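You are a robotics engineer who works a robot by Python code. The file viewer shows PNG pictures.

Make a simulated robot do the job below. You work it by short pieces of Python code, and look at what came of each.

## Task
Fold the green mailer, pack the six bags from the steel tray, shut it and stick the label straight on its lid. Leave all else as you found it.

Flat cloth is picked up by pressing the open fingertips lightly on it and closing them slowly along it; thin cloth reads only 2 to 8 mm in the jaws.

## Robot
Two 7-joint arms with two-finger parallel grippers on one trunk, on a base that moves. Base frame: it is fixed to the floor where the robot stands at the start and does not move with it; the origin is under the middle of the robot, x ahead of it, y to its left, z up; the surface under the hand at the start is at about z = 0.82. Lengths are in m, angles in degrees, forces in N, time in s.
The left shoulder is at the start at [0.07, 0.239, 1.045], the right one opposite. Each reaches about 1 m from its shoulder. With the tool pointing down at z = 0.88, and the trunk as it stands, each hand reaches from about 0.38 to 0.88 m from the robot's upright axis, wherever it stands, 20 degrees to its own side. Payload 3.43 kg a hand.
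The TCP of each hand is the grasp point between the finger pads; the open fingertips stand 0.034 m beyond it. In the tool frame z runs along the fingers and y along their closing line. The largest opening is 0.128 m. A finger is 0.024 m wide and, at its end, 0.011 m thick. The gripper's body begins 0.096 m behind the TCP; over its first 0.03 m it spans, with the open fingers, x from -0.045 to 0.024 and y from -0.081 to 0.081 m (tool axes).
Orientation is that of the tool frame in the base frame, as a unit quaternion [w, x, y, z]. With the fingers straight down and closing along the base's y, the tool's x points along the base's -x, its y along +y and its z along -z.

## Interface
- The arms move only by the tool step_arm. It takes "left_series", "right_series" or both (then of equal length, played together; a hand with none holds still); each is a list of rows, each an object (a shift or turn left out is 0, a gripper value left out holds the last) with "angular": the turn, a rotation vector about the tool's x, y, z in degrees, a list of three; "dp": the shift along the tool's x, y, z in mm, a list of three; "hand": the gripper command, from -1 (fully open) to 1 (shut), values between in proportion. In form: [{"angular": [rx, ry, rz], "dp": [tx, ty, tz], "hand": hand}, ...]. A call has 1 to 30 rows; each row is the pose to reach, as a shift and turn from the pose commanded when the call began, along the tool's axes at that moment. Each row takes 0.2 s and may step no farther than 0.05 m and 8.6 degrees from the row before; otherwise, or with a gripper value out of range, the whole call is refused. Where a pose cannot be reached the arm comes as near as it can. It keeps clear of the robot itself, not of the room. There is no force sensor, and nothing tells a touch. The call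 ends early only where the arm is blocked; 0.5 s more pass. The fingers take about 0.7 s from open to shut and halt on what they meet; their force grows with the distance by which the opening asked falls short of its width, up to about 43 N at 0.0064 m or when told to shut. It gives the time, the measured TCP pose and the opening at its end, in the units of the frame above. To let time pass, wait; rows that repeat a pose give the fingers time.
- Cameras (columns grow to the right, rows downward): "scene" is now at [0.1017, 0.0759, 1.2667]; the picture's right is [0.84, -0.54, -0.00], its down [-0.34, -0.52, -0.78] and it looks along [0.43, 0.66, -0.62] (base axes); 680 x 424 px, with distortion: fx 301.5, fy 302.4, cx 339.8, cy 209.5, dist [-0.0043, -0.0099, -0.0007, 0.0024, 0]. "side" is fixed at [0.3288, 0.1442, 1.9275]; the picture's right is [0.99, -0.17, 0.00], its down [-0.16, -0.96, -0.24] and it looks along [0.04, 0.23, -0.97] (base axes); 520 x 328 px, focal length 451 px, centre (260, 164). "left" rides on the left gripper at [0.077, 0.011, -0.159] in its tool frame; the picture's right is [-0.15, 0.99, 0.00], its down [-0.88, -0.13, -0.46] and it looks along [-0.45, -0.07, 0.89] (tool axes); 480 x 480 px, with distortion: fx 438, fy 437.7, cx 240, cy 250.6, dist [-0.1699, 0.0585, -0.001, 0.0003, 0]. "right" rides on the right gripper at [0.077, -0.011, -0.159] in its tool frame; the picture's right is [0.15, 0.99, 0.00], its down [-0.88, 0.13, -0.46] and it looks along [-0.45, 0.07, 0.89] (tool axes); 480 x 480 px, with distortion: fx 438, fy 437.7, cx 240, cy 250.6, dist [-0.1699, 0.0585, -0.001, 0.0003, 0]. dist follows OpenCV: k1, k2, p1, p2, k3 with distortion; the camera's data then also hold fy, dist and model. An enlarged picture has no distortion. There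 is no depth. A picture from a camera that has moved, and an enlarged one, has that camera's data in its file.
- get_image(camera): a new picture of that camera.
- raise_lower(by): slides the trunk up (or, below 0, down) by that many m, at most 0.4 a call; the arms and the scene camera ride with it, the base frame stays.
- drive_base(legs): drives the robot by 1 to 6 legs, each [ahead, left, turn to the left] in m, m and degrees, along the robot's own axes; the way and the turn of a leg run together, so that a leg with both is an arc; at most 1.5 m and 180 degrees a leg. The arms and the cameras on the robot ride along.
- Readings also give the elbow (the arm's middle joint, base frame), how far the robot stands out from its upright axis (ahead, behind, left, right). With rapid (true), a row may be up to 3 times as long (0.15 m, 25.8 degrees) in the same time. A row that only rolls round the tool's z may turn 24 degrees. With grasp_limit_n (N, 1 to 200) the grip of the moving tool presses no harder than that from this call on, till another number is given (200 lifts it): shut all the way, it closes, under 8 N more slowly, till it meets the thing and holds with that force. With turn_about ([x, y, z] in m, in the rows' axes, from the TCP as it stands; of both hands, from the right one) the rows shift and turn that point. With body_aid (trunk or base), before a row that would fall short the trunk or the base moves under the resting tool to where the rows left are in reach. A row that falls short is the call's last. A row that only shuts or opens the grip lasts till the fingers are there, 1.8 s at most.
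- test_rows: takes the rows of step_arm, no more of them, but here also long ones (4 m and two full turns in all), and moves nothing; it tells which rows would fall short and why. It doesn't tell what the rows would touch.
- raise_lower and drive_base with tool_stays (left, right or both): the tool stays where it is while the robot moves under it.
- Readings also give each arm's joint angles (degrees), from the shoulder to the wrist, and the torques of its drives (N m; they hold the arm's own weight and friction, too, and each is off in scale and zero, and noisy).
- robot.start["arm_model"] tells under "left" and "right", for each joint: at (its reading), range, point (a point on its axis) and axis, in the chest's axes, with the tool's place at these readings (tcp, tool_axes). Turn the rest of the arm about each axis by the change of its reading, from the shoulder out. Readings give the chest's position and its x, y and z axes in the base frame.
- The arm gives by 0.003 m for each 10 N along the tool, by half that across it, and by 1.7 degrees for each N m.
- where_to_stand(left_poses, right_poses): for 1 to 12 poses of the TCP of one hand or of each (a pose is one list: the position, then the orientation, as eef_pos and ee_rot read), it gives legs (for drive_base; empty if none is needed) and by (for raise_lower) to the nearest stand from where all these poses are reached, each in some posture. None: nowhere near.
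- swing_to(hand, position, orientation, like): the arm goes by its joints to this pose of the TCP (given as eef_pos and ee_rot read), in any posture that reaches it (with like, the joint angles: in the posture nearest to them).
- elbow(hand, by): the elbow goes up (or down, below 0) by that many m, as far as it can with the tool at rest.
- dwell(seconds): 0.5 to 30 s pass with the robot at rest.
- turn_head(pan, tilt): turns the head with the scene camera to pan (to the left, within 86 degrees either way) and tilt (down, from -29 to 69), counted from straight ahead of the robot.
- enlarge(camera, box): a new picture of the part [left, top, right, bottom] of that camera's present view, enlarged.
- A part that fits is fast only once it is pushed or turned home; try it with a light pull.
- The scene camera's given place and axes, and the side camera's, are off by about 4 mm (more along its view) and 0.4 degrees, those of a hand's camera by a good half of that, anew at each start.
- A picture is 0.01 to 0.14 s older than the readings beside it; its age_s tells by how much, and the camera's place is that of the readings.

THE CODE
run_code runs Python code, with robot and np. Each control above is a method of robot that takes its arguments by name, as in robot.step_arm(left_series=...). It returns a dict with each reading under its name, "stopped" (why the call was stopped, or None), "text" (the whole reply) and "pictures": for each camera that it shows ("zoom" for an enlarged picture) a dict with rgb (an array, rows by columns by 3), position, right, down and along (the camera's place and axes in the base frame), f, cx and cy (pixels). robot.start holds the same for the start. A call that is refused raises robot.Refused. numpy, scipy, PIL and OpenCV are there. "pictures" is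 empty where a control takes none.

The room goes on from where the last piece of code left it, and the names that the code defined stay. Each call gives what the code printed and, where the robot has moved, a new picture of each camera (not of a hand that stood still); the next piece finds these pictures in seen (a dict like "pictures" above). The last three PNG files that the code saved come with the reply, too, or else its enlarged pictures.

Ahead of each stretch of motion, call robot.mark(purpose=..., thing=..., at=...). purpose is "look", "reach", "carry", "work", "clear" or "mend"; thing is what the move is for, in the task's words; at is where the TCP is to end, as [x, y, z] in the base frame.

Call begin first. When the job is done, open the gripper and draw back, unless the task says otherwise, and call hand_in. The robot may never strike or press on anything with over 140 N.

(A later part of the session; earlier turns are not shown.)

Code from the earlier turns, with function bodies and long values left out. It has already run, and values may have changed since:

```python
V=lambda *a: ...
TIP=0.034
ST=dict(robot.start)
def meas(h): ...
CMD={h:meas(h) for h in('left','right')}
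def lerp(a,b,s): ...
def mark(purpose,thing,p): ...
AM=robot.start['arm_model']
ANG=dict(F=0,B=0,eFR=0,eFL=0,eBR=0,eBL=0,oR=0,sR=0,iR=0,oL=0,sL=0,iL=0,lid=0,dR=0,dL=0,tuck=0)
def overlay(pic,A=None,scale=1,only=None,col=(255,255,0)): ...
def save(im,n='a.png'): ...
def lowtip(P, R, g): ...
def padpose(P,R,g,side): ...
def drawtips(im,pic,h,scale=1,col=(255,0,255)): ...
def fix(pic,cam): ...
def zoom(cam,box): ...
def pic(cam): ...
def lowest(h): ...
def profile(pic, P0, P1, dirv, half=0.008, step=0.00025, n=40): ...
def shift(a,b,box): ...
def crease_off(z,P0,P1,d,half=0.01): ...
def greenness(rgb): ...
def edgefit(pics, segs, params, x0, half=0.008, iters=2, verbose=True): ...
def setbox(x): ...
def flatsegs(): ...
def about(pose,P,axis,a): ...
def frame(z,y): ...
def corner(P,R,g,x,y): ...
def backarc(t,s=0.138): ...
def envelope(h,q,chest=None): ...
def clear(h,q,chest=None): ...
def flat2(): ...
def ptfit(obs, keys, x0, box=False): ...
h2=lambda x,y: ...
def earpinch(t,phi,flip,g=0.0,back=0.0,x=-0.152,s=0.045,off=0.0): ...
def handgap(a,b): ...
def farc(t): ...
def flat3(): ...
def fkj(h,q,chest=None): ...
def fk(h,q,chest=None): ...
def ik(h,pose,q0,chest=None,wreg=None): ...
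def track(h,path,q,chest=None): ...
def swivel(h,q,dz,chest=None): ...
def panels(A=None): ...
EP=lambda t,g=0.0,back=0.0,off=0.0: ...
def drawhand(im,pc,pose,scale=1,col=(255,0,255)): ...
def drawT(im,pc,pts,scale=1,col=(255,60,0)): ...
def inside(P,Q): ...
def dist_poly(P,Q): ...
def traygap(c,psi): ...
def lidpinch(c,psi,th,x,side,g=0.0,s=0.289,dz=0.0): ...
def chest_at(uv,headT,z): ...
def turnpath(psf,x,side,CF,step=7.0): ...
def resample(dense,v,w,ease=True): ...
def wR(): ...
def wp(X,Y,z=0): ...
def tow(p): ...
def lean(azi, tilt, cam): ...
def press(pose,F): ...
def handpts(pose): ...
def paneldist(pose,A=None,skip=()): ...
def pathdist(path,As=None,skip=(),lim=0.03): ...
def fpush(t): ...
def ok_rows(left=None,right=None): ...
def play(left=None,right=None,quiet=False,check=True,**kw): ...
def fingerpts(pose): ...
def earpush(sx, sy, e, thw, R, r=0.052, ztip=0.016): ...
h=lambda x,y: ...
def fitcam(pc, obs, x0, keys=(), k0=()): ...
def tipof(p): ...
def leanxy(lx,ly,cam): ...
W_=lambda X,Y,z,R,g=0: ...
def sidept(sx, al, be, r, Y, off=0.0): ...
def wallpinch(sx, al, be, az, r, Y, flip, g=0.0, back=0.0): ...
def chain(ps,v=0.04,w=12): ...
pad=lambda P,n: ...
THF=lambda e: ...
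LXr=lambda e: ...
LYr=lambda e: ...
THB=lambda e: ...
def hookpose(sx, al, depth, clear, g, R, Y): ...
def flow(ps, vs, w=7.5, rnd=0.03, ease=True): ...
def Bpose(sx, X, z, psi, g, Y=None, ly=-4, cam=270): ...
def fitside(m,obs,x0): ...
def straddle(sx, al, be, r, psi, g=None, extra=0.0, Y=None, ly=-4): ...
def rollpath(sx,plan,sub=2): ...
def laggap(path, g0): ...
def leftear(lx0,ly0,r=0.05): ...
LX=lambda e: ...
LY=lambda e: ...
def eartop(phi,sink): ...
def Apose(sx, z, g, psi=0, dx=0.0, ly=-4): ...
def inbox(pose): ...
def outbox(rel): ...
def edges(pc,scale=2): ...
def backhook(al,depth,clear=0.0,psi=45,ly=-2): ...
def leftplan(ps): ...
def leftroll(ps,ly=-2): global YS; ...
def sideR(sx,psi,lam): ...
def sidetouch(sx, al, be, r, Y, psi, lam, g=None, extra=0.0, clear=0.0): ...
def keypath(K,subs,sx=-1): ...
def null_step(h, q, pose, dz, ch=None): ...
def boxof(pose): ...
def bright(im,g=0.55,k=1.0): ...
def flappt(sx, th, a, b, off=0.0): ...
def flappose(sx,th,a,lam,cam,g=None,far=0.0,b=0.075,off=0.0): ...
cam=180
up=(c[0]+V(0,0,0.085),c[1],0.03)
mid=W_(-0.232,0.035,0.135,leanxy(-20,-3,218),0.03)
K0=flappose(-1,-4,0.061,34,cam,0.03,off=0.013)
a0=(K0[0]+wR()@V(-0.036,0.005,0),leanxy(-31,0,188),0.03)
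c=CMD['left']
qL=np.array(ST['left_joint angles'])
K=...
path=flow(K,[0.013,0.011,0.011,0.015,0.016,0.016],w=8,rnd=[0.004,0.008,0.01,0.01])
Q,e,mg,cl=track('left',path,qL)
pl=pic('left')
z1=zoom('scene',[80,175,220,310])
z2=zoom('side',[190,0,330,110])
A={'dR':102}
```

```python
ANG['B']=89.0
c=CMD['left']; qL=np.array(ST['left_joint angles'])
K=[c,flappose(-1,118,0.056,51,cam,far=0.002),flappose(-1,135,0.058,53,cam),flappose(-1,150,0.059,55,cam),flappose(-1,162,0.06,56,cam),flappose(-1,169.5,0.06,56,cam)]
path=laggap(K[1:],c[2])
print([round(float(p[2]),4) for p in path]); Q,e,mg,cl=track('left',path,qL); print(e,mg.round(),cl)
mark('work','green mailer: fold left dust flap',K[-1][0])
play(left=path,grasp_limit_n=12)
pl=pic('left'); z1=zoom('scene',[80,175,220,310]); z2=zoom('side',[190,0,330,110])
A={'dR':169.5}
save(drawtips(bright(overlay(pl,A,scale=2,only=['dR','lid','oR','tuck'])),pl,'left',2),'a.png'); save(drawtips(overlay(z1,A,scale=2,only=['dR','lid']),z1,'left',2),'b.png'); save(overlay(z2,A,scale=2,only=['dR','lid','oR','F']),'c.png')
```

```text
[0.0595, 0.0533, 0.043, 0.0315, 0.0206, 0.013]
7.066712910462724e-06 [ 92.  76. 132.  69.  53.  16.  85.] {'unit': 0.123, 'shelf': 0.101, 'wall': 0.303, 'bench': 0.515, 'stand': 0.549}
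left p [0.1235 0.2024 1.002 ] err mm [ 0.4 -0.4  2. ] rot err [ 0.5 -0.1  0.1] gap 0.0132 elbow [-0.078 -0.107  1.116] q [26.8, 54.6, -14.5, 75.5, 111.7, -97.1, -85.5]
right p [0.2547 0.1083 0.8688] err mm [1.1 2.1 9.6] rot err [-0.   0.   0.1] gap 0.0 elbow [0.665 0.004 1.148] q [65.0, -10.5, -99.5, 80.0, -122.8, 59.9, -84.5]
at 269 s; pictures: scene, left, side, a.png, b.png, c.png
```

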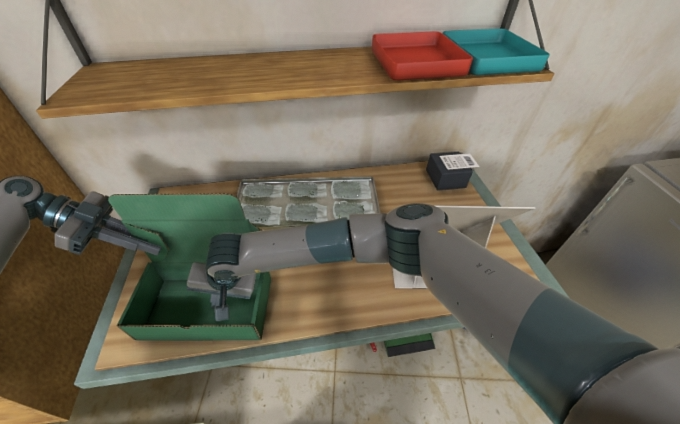

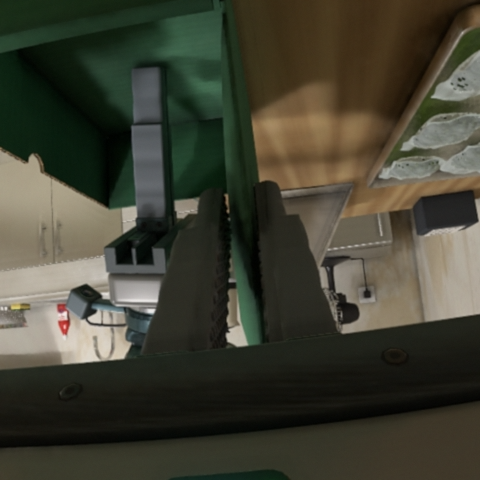

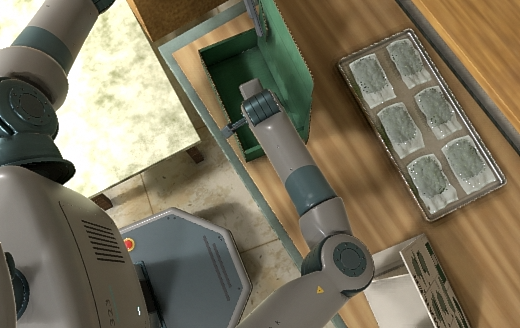

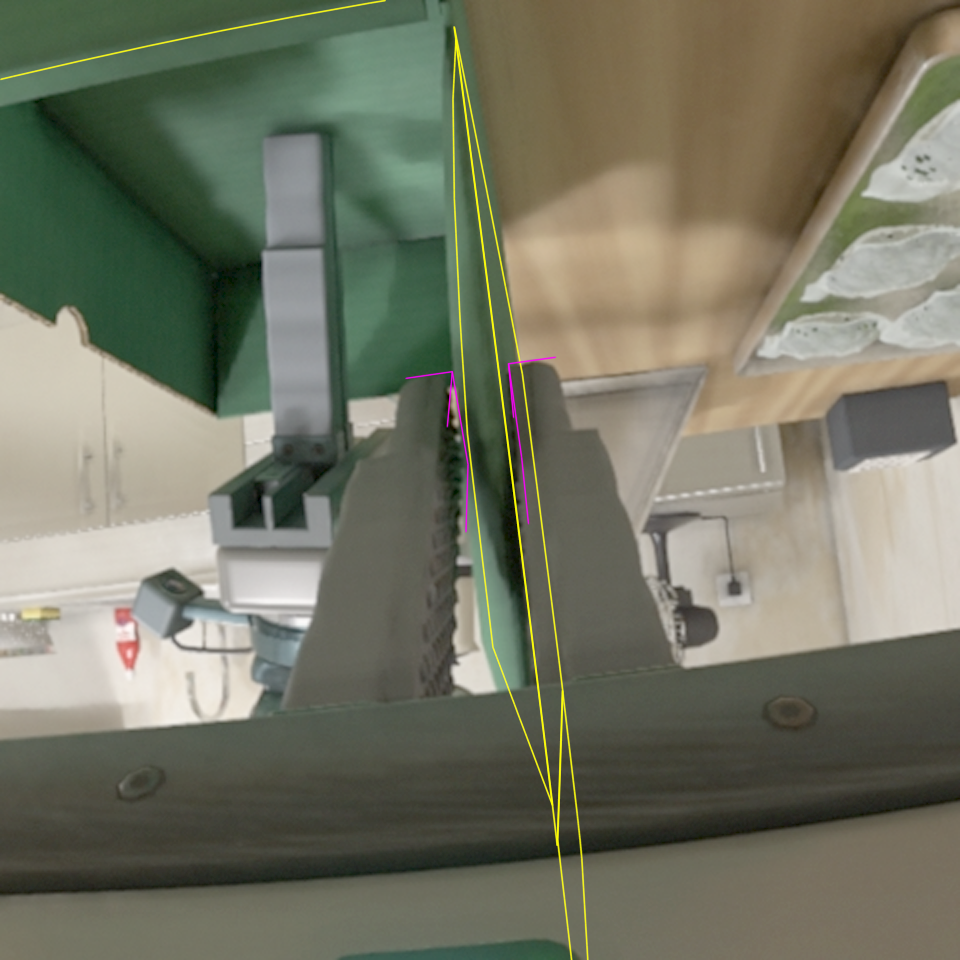

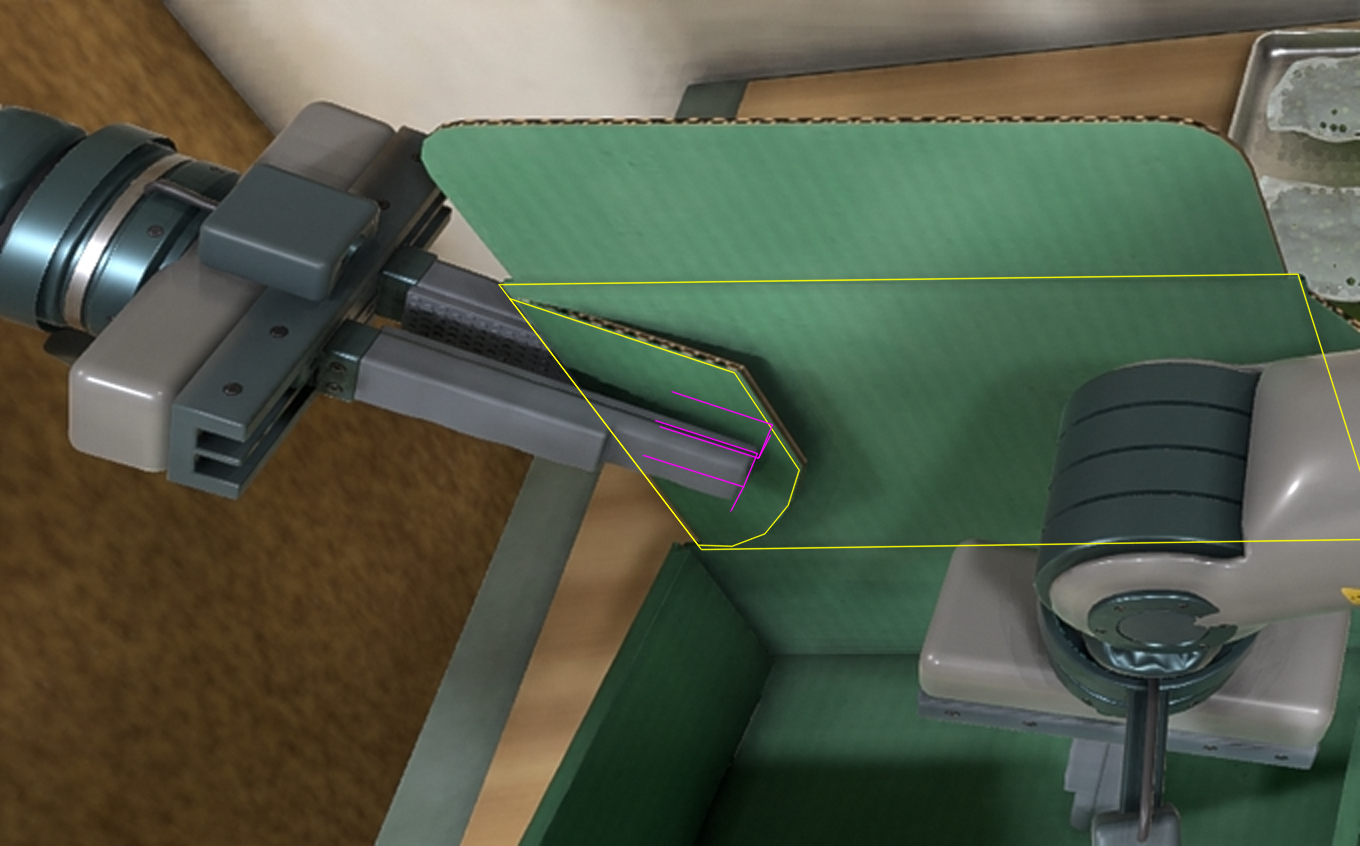

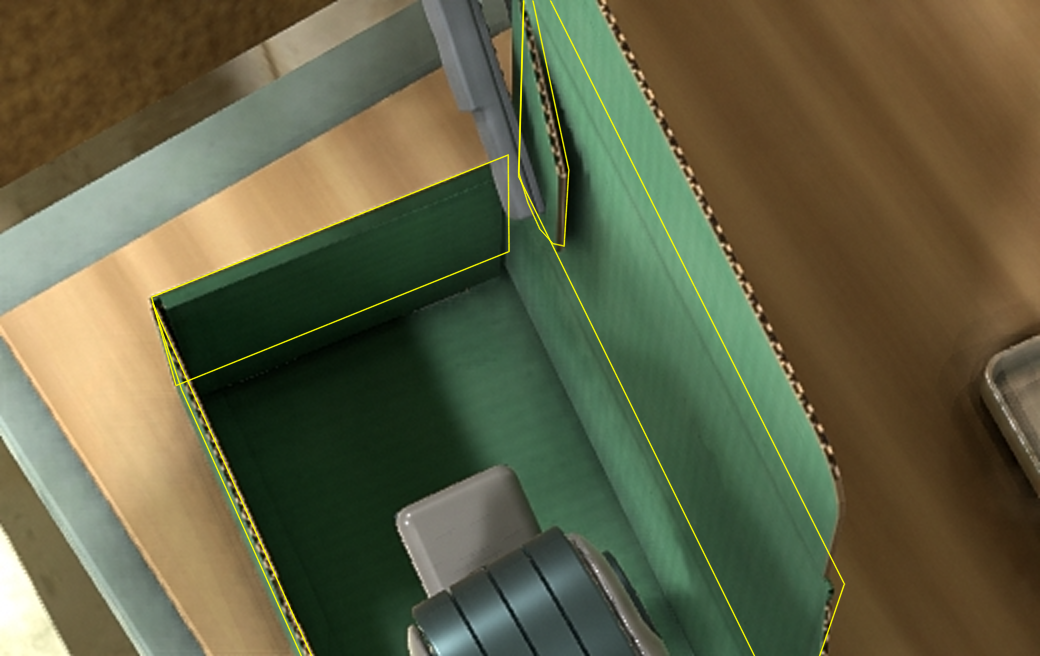

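```python
c=CMD['left']; qL=np.array(ST['left_joint angles'])
holdL=W_(-0.1325,-0.036,0.0795,leanxy(-40,0,180),0.04)
k1=flappose(-1,145,0.05,54,cam,far=0.002); k2=flappose(-1,110,0.034,51,cam,0.04); 
k3=W_(-0.166,0.058,0.135,leanxy(-47,0,180),0.04); k4=W_(-0.165,-0.005,0.112,leanxy(-42,0,180),0.04); hov=(holdL[0]+V(0,0,0.014),holdL[1],0.04)
path=flow([c,k1,k2,k3,k4,hov],[0.014,0.018,0.022,0.03,0.03,0.02],rnd=[0.008,0.01,0.015,0.025])
for p in path: print(tipof(p).round(3),round(p[2],3),pathdist([p],{'dR':88},lim=0.012))
Q,e,mg,cl=track('left',path,qL); print(e,mg.round(),cl)
mark('reach','green mailer: top of left side wall',hov[0])
play(left=path,grasp_limit_n=200)
pl=pic('left'); z1=zoom('scene',[80,175,220,335]); z2=zoom('side',[190,0,330,110])
A={'dR':90}
save(drawtips(bright(overlay(pl,A,scale=2,only=['dR','lid','oR','iR'])),pl,'left',2),'a.png'); save(drawtips(overlay(z1,A,scale=2,only=['dR','lid']),z1,'left',2),'b.png'); save(overlay(z2,A,scale=2,only=['dR','lid','oR','F']),'c.png')
```

```text
[-0.089  0.073  0.146] 0.021 {'lid': (0.001, 0), 'dR': (0.0, 0)}
[-0.106  0.068  0.146] 0.034 {'lid': (0.004, 0), 'dR': (0.002, 0)}
[-0.127  0.069  0.146] 0.039 {'lid': (0.006, 0), 'dR': (0.0, 0)}
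[-0.15   0.063  0.145] 0.04 {'lid': (0.008, 0), 'dR': (0.006, 0)}
[-0.166  0.042  0.138] 0.04 {}
[-0.165  0.015  0.127] 0.04 {}
[-0.157 -0.011  0.116] 0.04 {}
[-0.14  -0.029  0.105] 0.04 {}
[-0.132 -0.036  0.101] 0.04 {}
0.00017189845460996542 [ 64.  77. 131.  49.  53.  14.  80.] {'unit': 0.086, 'shelf': 0.095, 'wall': 0.304, 'bench': 0.449, 'stand': 0.556}
left p [0.064  0.0983 0.9609] err mm [ 1.7  0.1 -1.4] rot err [ 0.5 -0.3  0.3] gap 0.0402 elbow [-0.154 -0.215  1.183] q [-3.7, 70.1, -3.0, 96.5, 109.6, -80.7, -86.7]
right p [0.2547 0.1083 0.8688] err mm [1.1 2.1 9.6] rot err [0.2 0.2 0.1] gap 0.0 elbow [0.665 0.004 1.148] q [65.0, -10.5, -99.5, 79.8, -122.8, 59.8, -84.7]
at 272 s; pictures: scene, left, side, a.png, b.png, c.png
```

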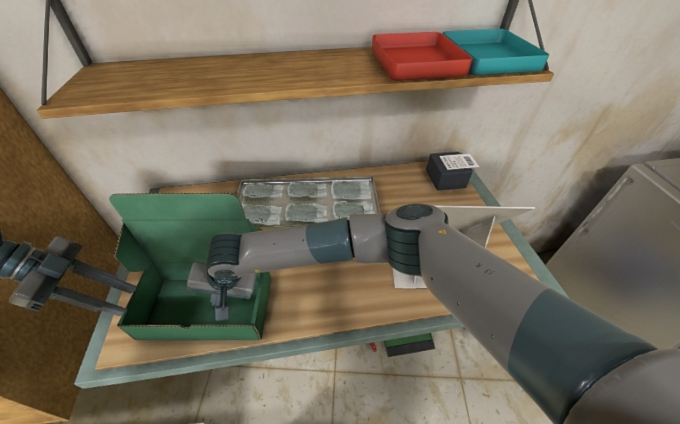

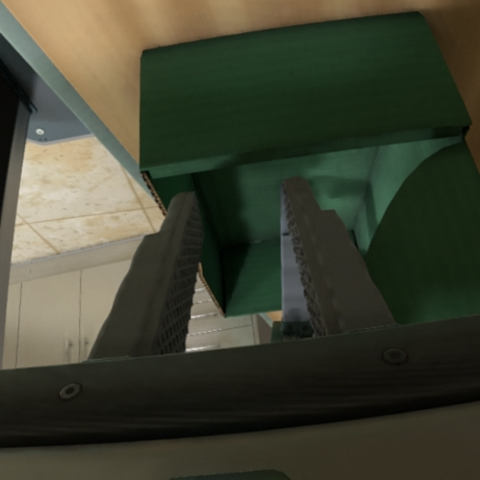

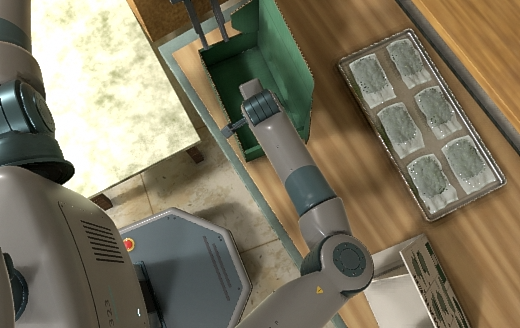

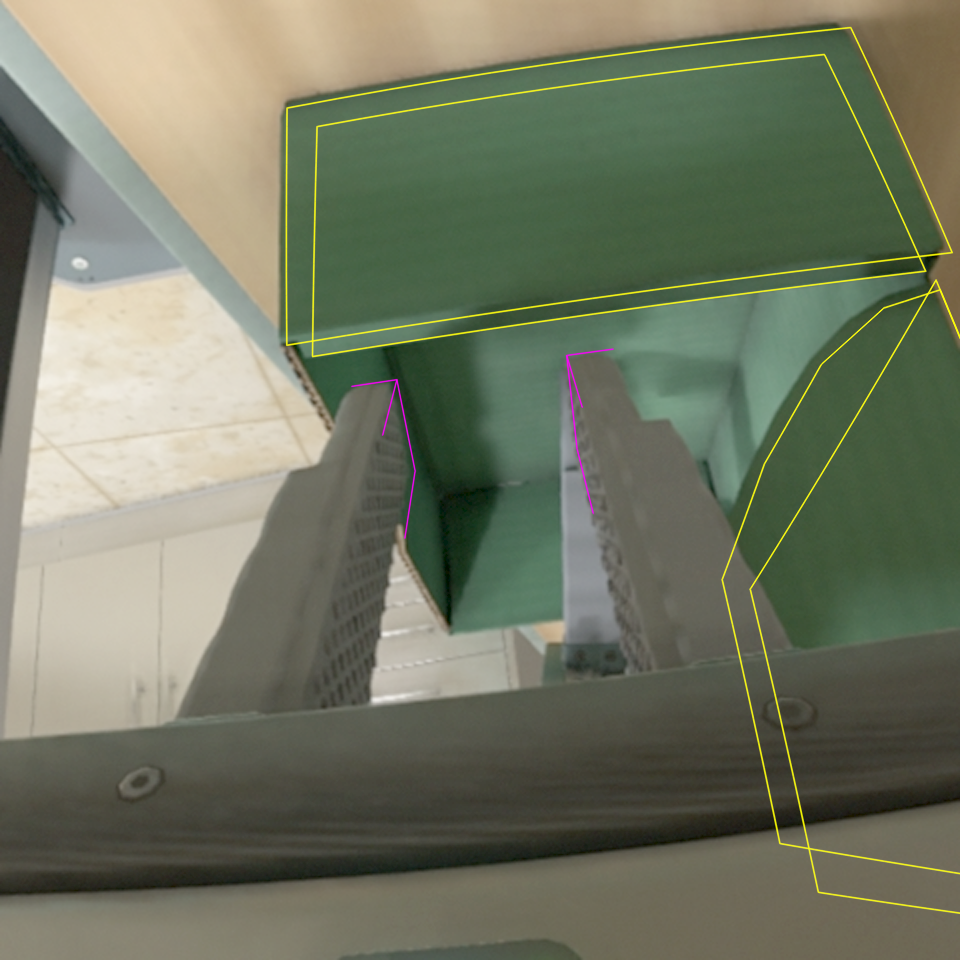

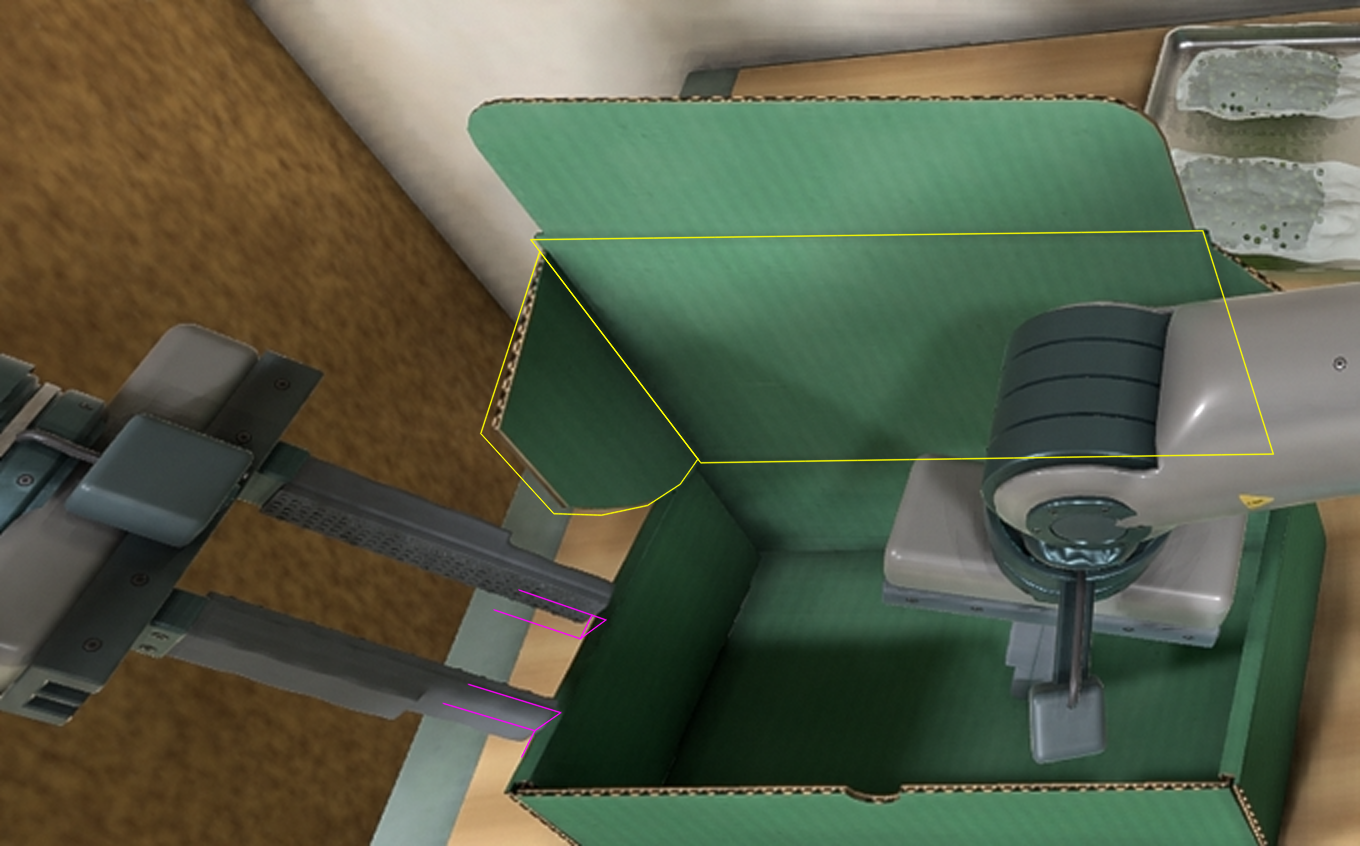

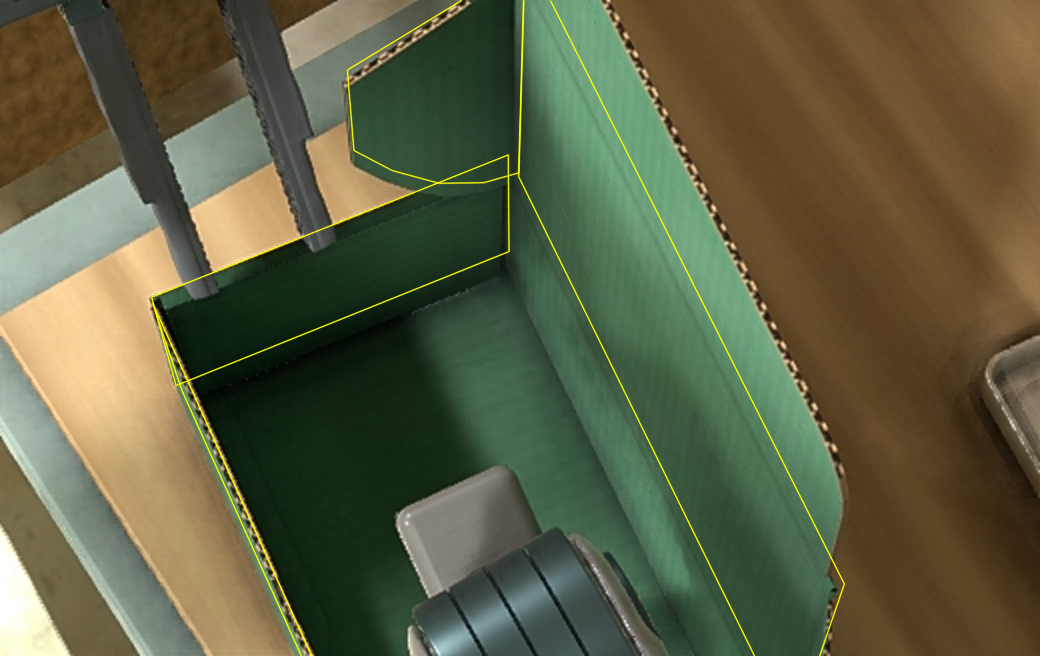

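```python
ANG['dR']=93.0
qR=np.array(ST['right_joint angles']); m=meas('right'); print(AM['right']['range'])
for camR in (360,180):
    holdR=W_(0.1325,-0.02,0.0795,leanxy(35,0,camR),0.03)
    up=W_(0.05,-0.005,0.10,leanxy(26,-5,270+(camR-270)*0.4),0.01)
    hv=(holdR[0]+V(0,0,0.02),holdR[1],0.03)
    K=[W_(0.225,0.03,0.13,leanxy(33,0,camR),0.03),W_(0.225,0.09,0.14,leanxy(33,0,camR),0.03),flappose(1,32,0.058,35,camR,0.035,off=0.012),flappose(1,55,0.052,41,camR,0.05),flappose(1,90,0.054,46,camR,far=0.006),flappose(1,118,0.057,51,camR,far=0.002),flappose(1,145,0.059,55,camR),flappose(1,170,0.06,56,camR)]
    path=chain([m,up,hv,holdR,hv]+K,0.02,6)
    Q,e,mg,cl=track('right',path,qR); print(camR,e,mg.round(),cl); print(Q[::4].round())
    print([fk('right',q)[0][3].round(2).tolist() for q in Q[::6]])
```

```text
[[-66.0, 170.0], [-23.0, 147.0], [-147.0, 147.0], [2.0, 144.0], [-164.0, 164.0], [-115.0, 115.0], [-172.0, 172.0]]
360 1.292520566545016 [52. 13.  0. 34. 30. 56.  0.] {'unit': 0.43, 'shelf': 0.069, 'wall': 0.302, 'bench': 0.412, 'stand': 0.026}
[[  67.  -10. -100.   82. -121.   59.  -90.]
 [  76.   -5. -100.   92. -115.   59. -107.]
 [  79.    1. -102.  100. -115.   53. -128.]
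 [  82.    7. -107.  106. -115.   43. -151.]
 [  81.    9. -110.  106. -114.   38. -164.]
 [  86.   13. -110.  109. -108.   37. -169.]
 [ 110.    6. -140.  110.  -90.    6. -172.]
 [ 118.    6. -147.  103.  -86.    0. -172.]
 [ 111.   -2. -147.   97. -133.  -15. -123.]
 [ 100.    3. -134.   96. -133.   -8. -131.]]
[[0.67, 0.01, 1.16], [0.73, 0.03, 1.24], [0.8, 0.03, 1.26], [0.82, 0.03, 1.27], [0.8, 0.01, 1.46], [0.81, -0.01, 1.51], [0.78, 0.03, 1.38]]
180 1.3399795324161741e-05 [104.  13.  49.  35.  41.  39.  92.] {'unit': 0.431, 'shelf': 0.117, 'wall': 0.364, 'bench': 0.405, 'stand': 0.045}
[[  65.  -10.  -98.   81. -122.   61.  -80.]
 [  66.   -6.  -90.   90. -122.   68.  -59.]
 [  63.   -1.  -84.   97. -121.   72.  -39.]
 [  58.    4.  -78.  102. -121.   73.  -22.]
 [  52.   10.  -72.  108. -122.   74.   -5.]
 [  52.   10.  -72.  108. -122.   74.   -5.]
 [  55.   17.  -69.  109. -115.   75.   -9.]
 [  58.   19.  -67.  104. -109.   75.  -16.]
 [  59.   15.  -66.   95. -105.   74.  -22.]
 [  53.   13.  -64.   97. -107.   65.  -22.]
 [  49.    9.  -62.   92. -106.   57.  -28.]]
[[0.67, 0.0, 1.15], [0.72, 0.01, 1.16], [0.77, -0.02, 1.11], [0.81, -0.06, 1.06], [0.86, -0.06, 1.1], [0.87, -0.04, 1.13], [0.84, -0.06, 1.09]]
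at 272 s; pictures: none, as the robot has not moved
```

```python
def cornerpose(P,R,g):
    c=[V(x,y,TIP) for x in(-.011,.011) for y in(-g/2-.0095,g/2+.0095)]; k=min(c,key=lambda q:(R@q)[2]); return (np.array(P)-R@k,R,g)
cL=CMD['left']; cR=CMD['right']; m=meas('right')
pLh=press(holdL,28); pathL=[lerp(cL,holdL,0.6),holdL,lerp(holdL,pLh,0.6),pLh]
holdR=cornerpose(wp(0.141,-0.02,0.0795),leanxy(28,-14,228),0.0); hv=(holdR[0]+V(0,0,0.016),holdR[1],0.0)
m0=(m[0],cR[1],0.0); up=W_(0.075,-0.012,0.112,leanxy(25,-12,245),0.0)
pathR=[cR,lerp(cR,m0,0.6)]+flow([m0,up,hv],[0.03,0.035,0.025],rnd=[0.035])
for p in pathR: print(tipof(p).round(3),pathdist([p],lim=0.025))
Q,e,mg,cl=track('right',pathR,qR); print(e,mg.round(),cl)
mark('reach','green mailer: tops of the side walls',hv[0])
play(left=pathL,right=pathR)
pl=pic('left'); pr=pic('right'); z2=zoom('side',[190,0,360,190])
save(drawtips(bright(overlay(pl,scale=2,only=['oR','iR'])),pl,'left',2),'a.png'); save(drawtips(bright(overlay(pr,scale=2,only=['oL','iL','F','dL'])),pr,'right',2),'b.png'); save(overlay(z2,scale=2,only=['dR','dL','oR','oL','F']),'c.png')
```

```text
[ 0.021  0.005 -0.007] {'base': (0.0, 0), 'eFL': (0.004, 0), 'eBL': (0.015, 0), 'oL': (-0.0, 0), 'iL': (0.003, 0)}
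[ 0.021  0.006 -0.001] {'base': (0.0, 0), 'eFL': (0.009, 0), 'eBL': (0.02, 0), 'oL': (0.005, 0), 'iL': (0.007, 0)}
[0.027 0.005 0.014] {'base': (0.009, 0), 'eFL': (0.024, 0), 'oL': (0.02, 0), 'iL': (0.022, 0)}
[0.038 0.001 0.039] {}
[ 0.05  -0.003  0.065] {}
[ 0.063 -0.008  0.092] {}
[ 0.079 -0.012  0.108] {}
[ 0.098 -0.017  0.11 ] {}
[ 0.118 -0.021  0.105] {'oL': (0.021, 0), 'iL': (0.018, 0)}
[ 0.128 -0.023  0.102] {'eFL': (0.021, 0), 'oL': (0.014, 0), 'iL': (0.014, 0)}
0.00035260142664522503 [103.  12.  47.  30.  27.  40.  86.] {'unit': 0.425, 'shelf': 0.235, 'wall': 0.471, 'bench': 0.387, 'stand': 0.071}
left p [0.0637 0.0992 0.949 ] err mm [-0.6  1.3  7.4] rot err [ 0.2 -0.6  0.4] gap 0.0407 elbow [-0.149 -0.211  1.169] q [-2.9, 69.0, -4.0, 95.0, 109.0, -81.2, -87.6]
right p [0.3596 0.0564 0.9664] err mm [ 1.6 -2.2  0.6] rot err [-0.1  0.1 -0.4] gap 0.0 elbow [ 0.797 -0.017  1.12 ] q [60.8, 7.1, -87.1, 114.9, -137.2, 76.7, -33.9]
at 275 s; pictures: scene, right, left, side, a.png, b.png, c.png
```

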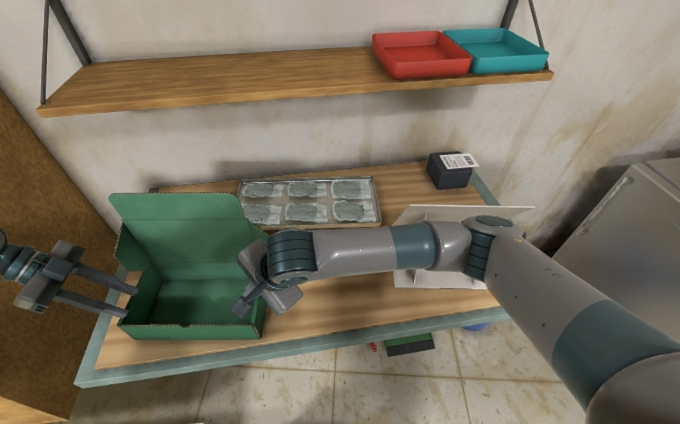

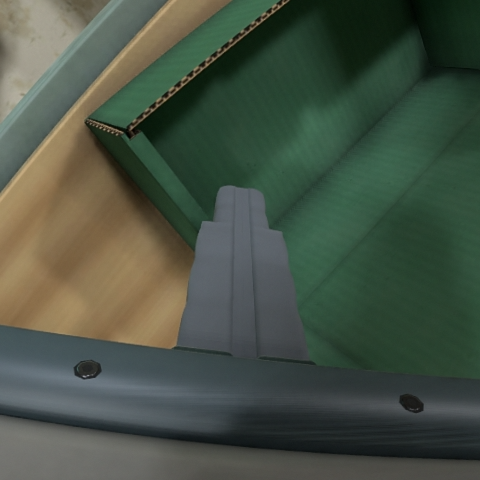

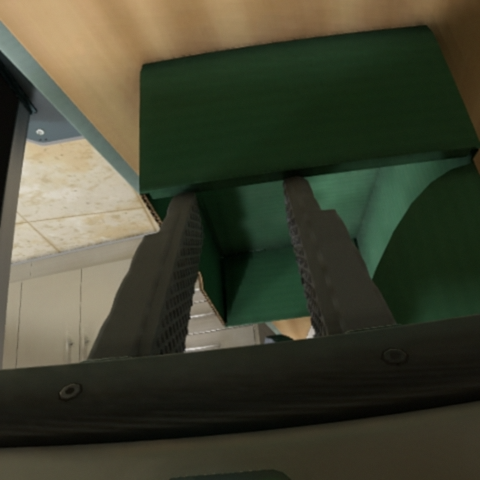

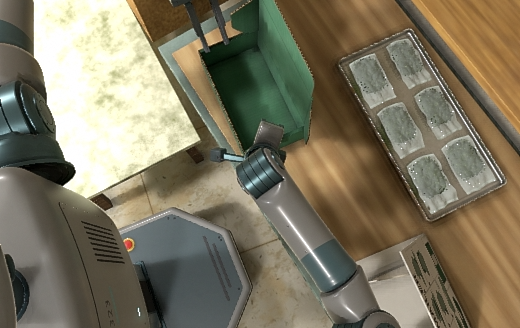

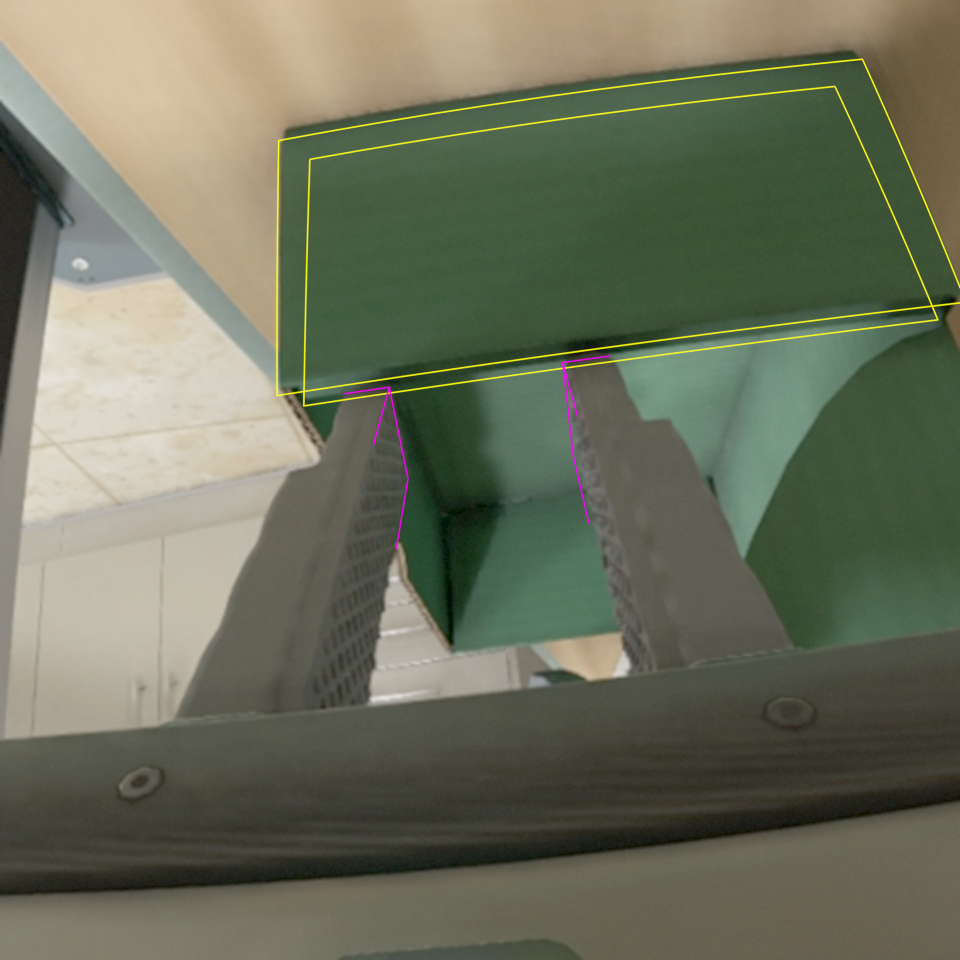

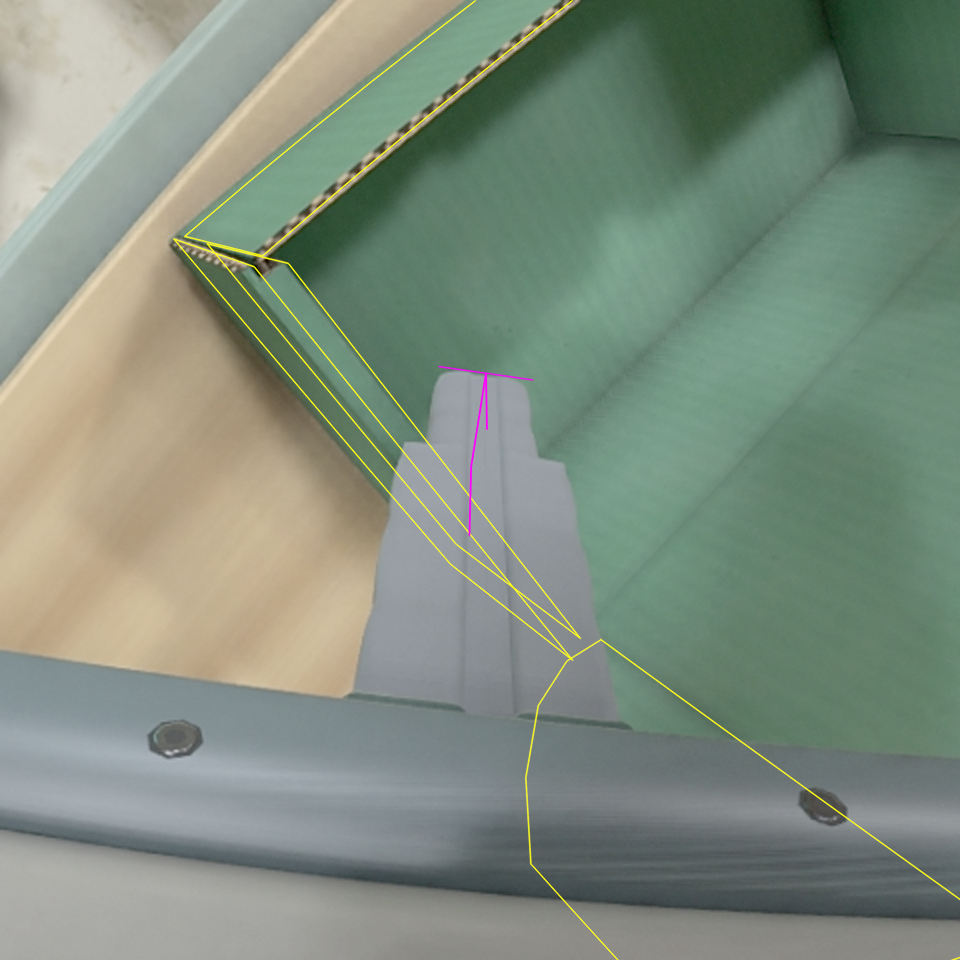

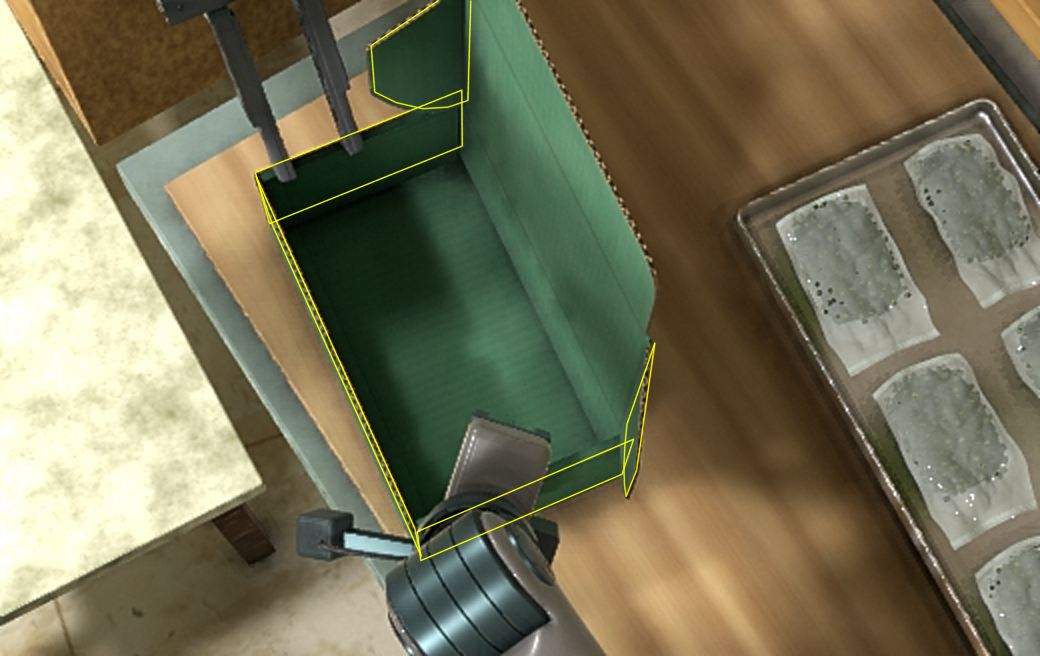

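```python
qR=np.array(ST['right_joint angles']); cR=CMD['right']; camR=180
holdR=cornerpose(wp(0.1425,-0.02,0.0795),leanxy(28,-14,228),0.0); pRh=press(holdR,28)
pathP=[lerp(cR,holdR,0.6),holdR,lerp(holdR,pRh,0.7),pRh]
K0=flappose(1,32,0.06,35,camR,0.035,off=0.012)
o1=W_(0.165,-0.018,0.108,leanxy(29,-12,220),0.012); o2=W_(0.236,0.02,0.128,leanxy(31,-5,197),0.03); o3=W_(0.232,0.088,0.14,leanxy(33,0,183),0.035)
pathA=[holdR]+flow([holdR,o1,o2,o3,K0],[0.025,0.035,0.035,0.028,0.018],w=8,rnd=[0.02,0.03,0.02])
for p in pathA: print(tipof(p).round(3),round(p[2],3),pathdist([p],lim=0.025))
K=[K0,flappose(1,38,0.057,37,camR,0.038),flappose(1,58,0.052,41,camR,0.05),flappose(1,80,0.053,44,camR,0.06),flappose(1,100,0.055,48,camR,far=0.004),flappose(1,118,0.056,51,camR,far=0.002),flappose(1,135,0.058,53,camR),flappose(1,150,0.059,55,camR),flappose(1,162,0.06,56,camR),flappose(1,169.5,0.06,56,camR)]
Q,e,mg,cl=track('right',pathP+pathA+K,qR); print(e,mg.round(),cl)
print([(fk('right',q)[0][3].round(2).tolist(),round(clear('right',q)['stand'],3)) for q in Q[::3]])
for k,th in zip(K,[32,38,58,80,100,118,135,150,162,169.5]): print(th,tipof(k).round(3),pathdist([k],{'dL':th}))
```

```text
[ 0.13  -0.023  0.086] 0.0 {'eFL': (0.007, 0), 'oL': (0.001, 0), 'iL': (0.003, 0)}
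[ 0.139 -0.021  0.095] 0.003 {'eFL': (0.014, 0), 'oL': (0.011, 0), 'iL': (0.01, 0)}
[ 0.164 -0.017  0.116] 0.011 {}
[ 0.188 -0.006  0.125] 0.018 {}
[0.209 0.006 0.132] 0.023 {}
[0.227 0.021 0.138] 0.028 {'dL': (0.017, 0)}
[0.234 0.046 0.142] 0.032 {}
[0.232 0.075 0.146] 0.034 {}
[0.212 0.089 0.148] 0.035 {'dL': (0.018, 0)}
[0.202 0.089 0.149] 0.035 {'dL': (0.013, 0)}
0.0003805219234476428 [110.  30.  58.  26.  25.  39. 137.] {'unit': 0.551, 'shelf': 0.118, 'wall': 0.366, 'bench': 0.468, 'stand': 0.044}
[([0.79, -0.02, 1.12], np.float64(0.076)), ([0.79, -0.02, 1.11], np.float64(0.079)), ([0.83, -0.03, 1.12], np.float64(0.077)), ([0.89, -0.05, 1.12], np.float64(0.09)), ([0.87, -0.04, 1.13], np.float64(0.053)), ([0.86, -0.04, 1.12], np.float64(0.05)), ([0.83, -0.06, 1.08], np.float64(0.049)), ([0.8, -0.06, 1.06], np.float64(0.051))]
32 [0.202 0.089 0.149] {'dL': (0.013, 0)}
38 [0.189 0.077 0.148] {'dL': (0.001, 0)}
58 [0.171 0.074 0.148] {'dL': (0.001, 0)}
80 [0.153 0.07  0.147] {'lid': (0.021, 0), 'dL': (0.001, 0)}
100 [0.134 0.057 0.147] {'lid': (0.005, 0), 'dL': (0.002, 0)}
118 [0.116 0.058 0.147] {'lid': (0.003, 0), 'dL': (0.001, 0)}
135 [0.101 0.061 0.146] {'lid': (0.001, 0), 'dL': (0.002, 0)}
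150 [0.09  0.066 0.146] {'lid': (0.001, 0), 'dL': (0.002, 0)}
162 [0.084 0.072 0.146] {'lid': (0.001, 0), 'dL': (0.002, 0)}
169.5 [0.082 0.076 0.146] {'lid': (0.001, 0), 'dL': (0.002, 0)}
at 275 s; pictures: none, as the robot has not moved
```

```python
mark('work','green mailer: press right wall tabs home',holdR[0])
play(right=pathP)
print(tipof(meas('right')),tipof(holdR))
pr0=pic('right')
mark('reach','green mailer: right dust flap',K0[0])
play(right=pathA)
pr=pic('right'); z2=zoom('side',[190,0,420,260]); z1=zoom('scene',[90,175,400,350])
save(np.hstack([bright(pr0['rgb']),drawtips(bright(overlay(pr,only=['oL','iL','lid','dL'])),pr,'right')]),'a.png'); save(drawtips(overlay(z2,scale=2,only=['dR','dL','oR','oL','F']),z2,'right',2),'c.png'); save(drawtips(overlay(z1,scale=2,only=['dR','dL','oR','oL','F']),z1,'right',2),'b.png')
qR=np.array(ST['right_joint angles']); Q,e,mg,cl=track('right',K,qR); print(e,mg.round(),cl)
```

```text
left p [0.0638 0.0991 0.9491] err mm [-0.6  1.1  7.5] rot err [ 0.5 -0.6  0.4] gap 0.0407 elbow [-0.149 -0.211  1.169] q [-2.7, 68.9, -4.2, 94.9, 108.8, -81.2, -87.7]
right p [0.3582 0.0584 0.9512] err mm [ 0.2 -1.   8.6] rot err [ 0.4  0.3 -0.1] gap 0.0 elbow [ 0.794 -0.023  1.11 ] q [59.4, 7.3, -88.1, 113.4, -139.0, 74.8, -34.7]
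[ 0.1282 -0.0225  0.0873] [ 0.1297 -0.0226  0.0858]
left p [0.064  0.0992 0.949 ] err mm [-0.3  1.2  7.4] rot err [ 0.2 -0.8  0.4] gap 0.0406 elbow [-0.152 -0.211  1.171] q [-3.0, 69.0, -3.9, 95.0, 109.1, -81.1, -87.7]
right p [0.4528 0.1675 1.0125] err mm [0.3 1.1 1.1] rot err [-0.3 -0.2  0.2] gap 0.0351 elbow [ 0.86  -0.036  1.131] q [60.0, 15.5, -66.2, 96.1, -104.2, 74.1, -20.6]
0.0003064283173128248 [110.  30.  81.  46.  57.  41. 142.] {'unit': 0.551, 'shelf': 0.118, 'wall': 0.366, 'bench': 0.542, 'stand': 0.044}
at 279 s; pictures: scene, right, side, a.png, c.png, b.png
```

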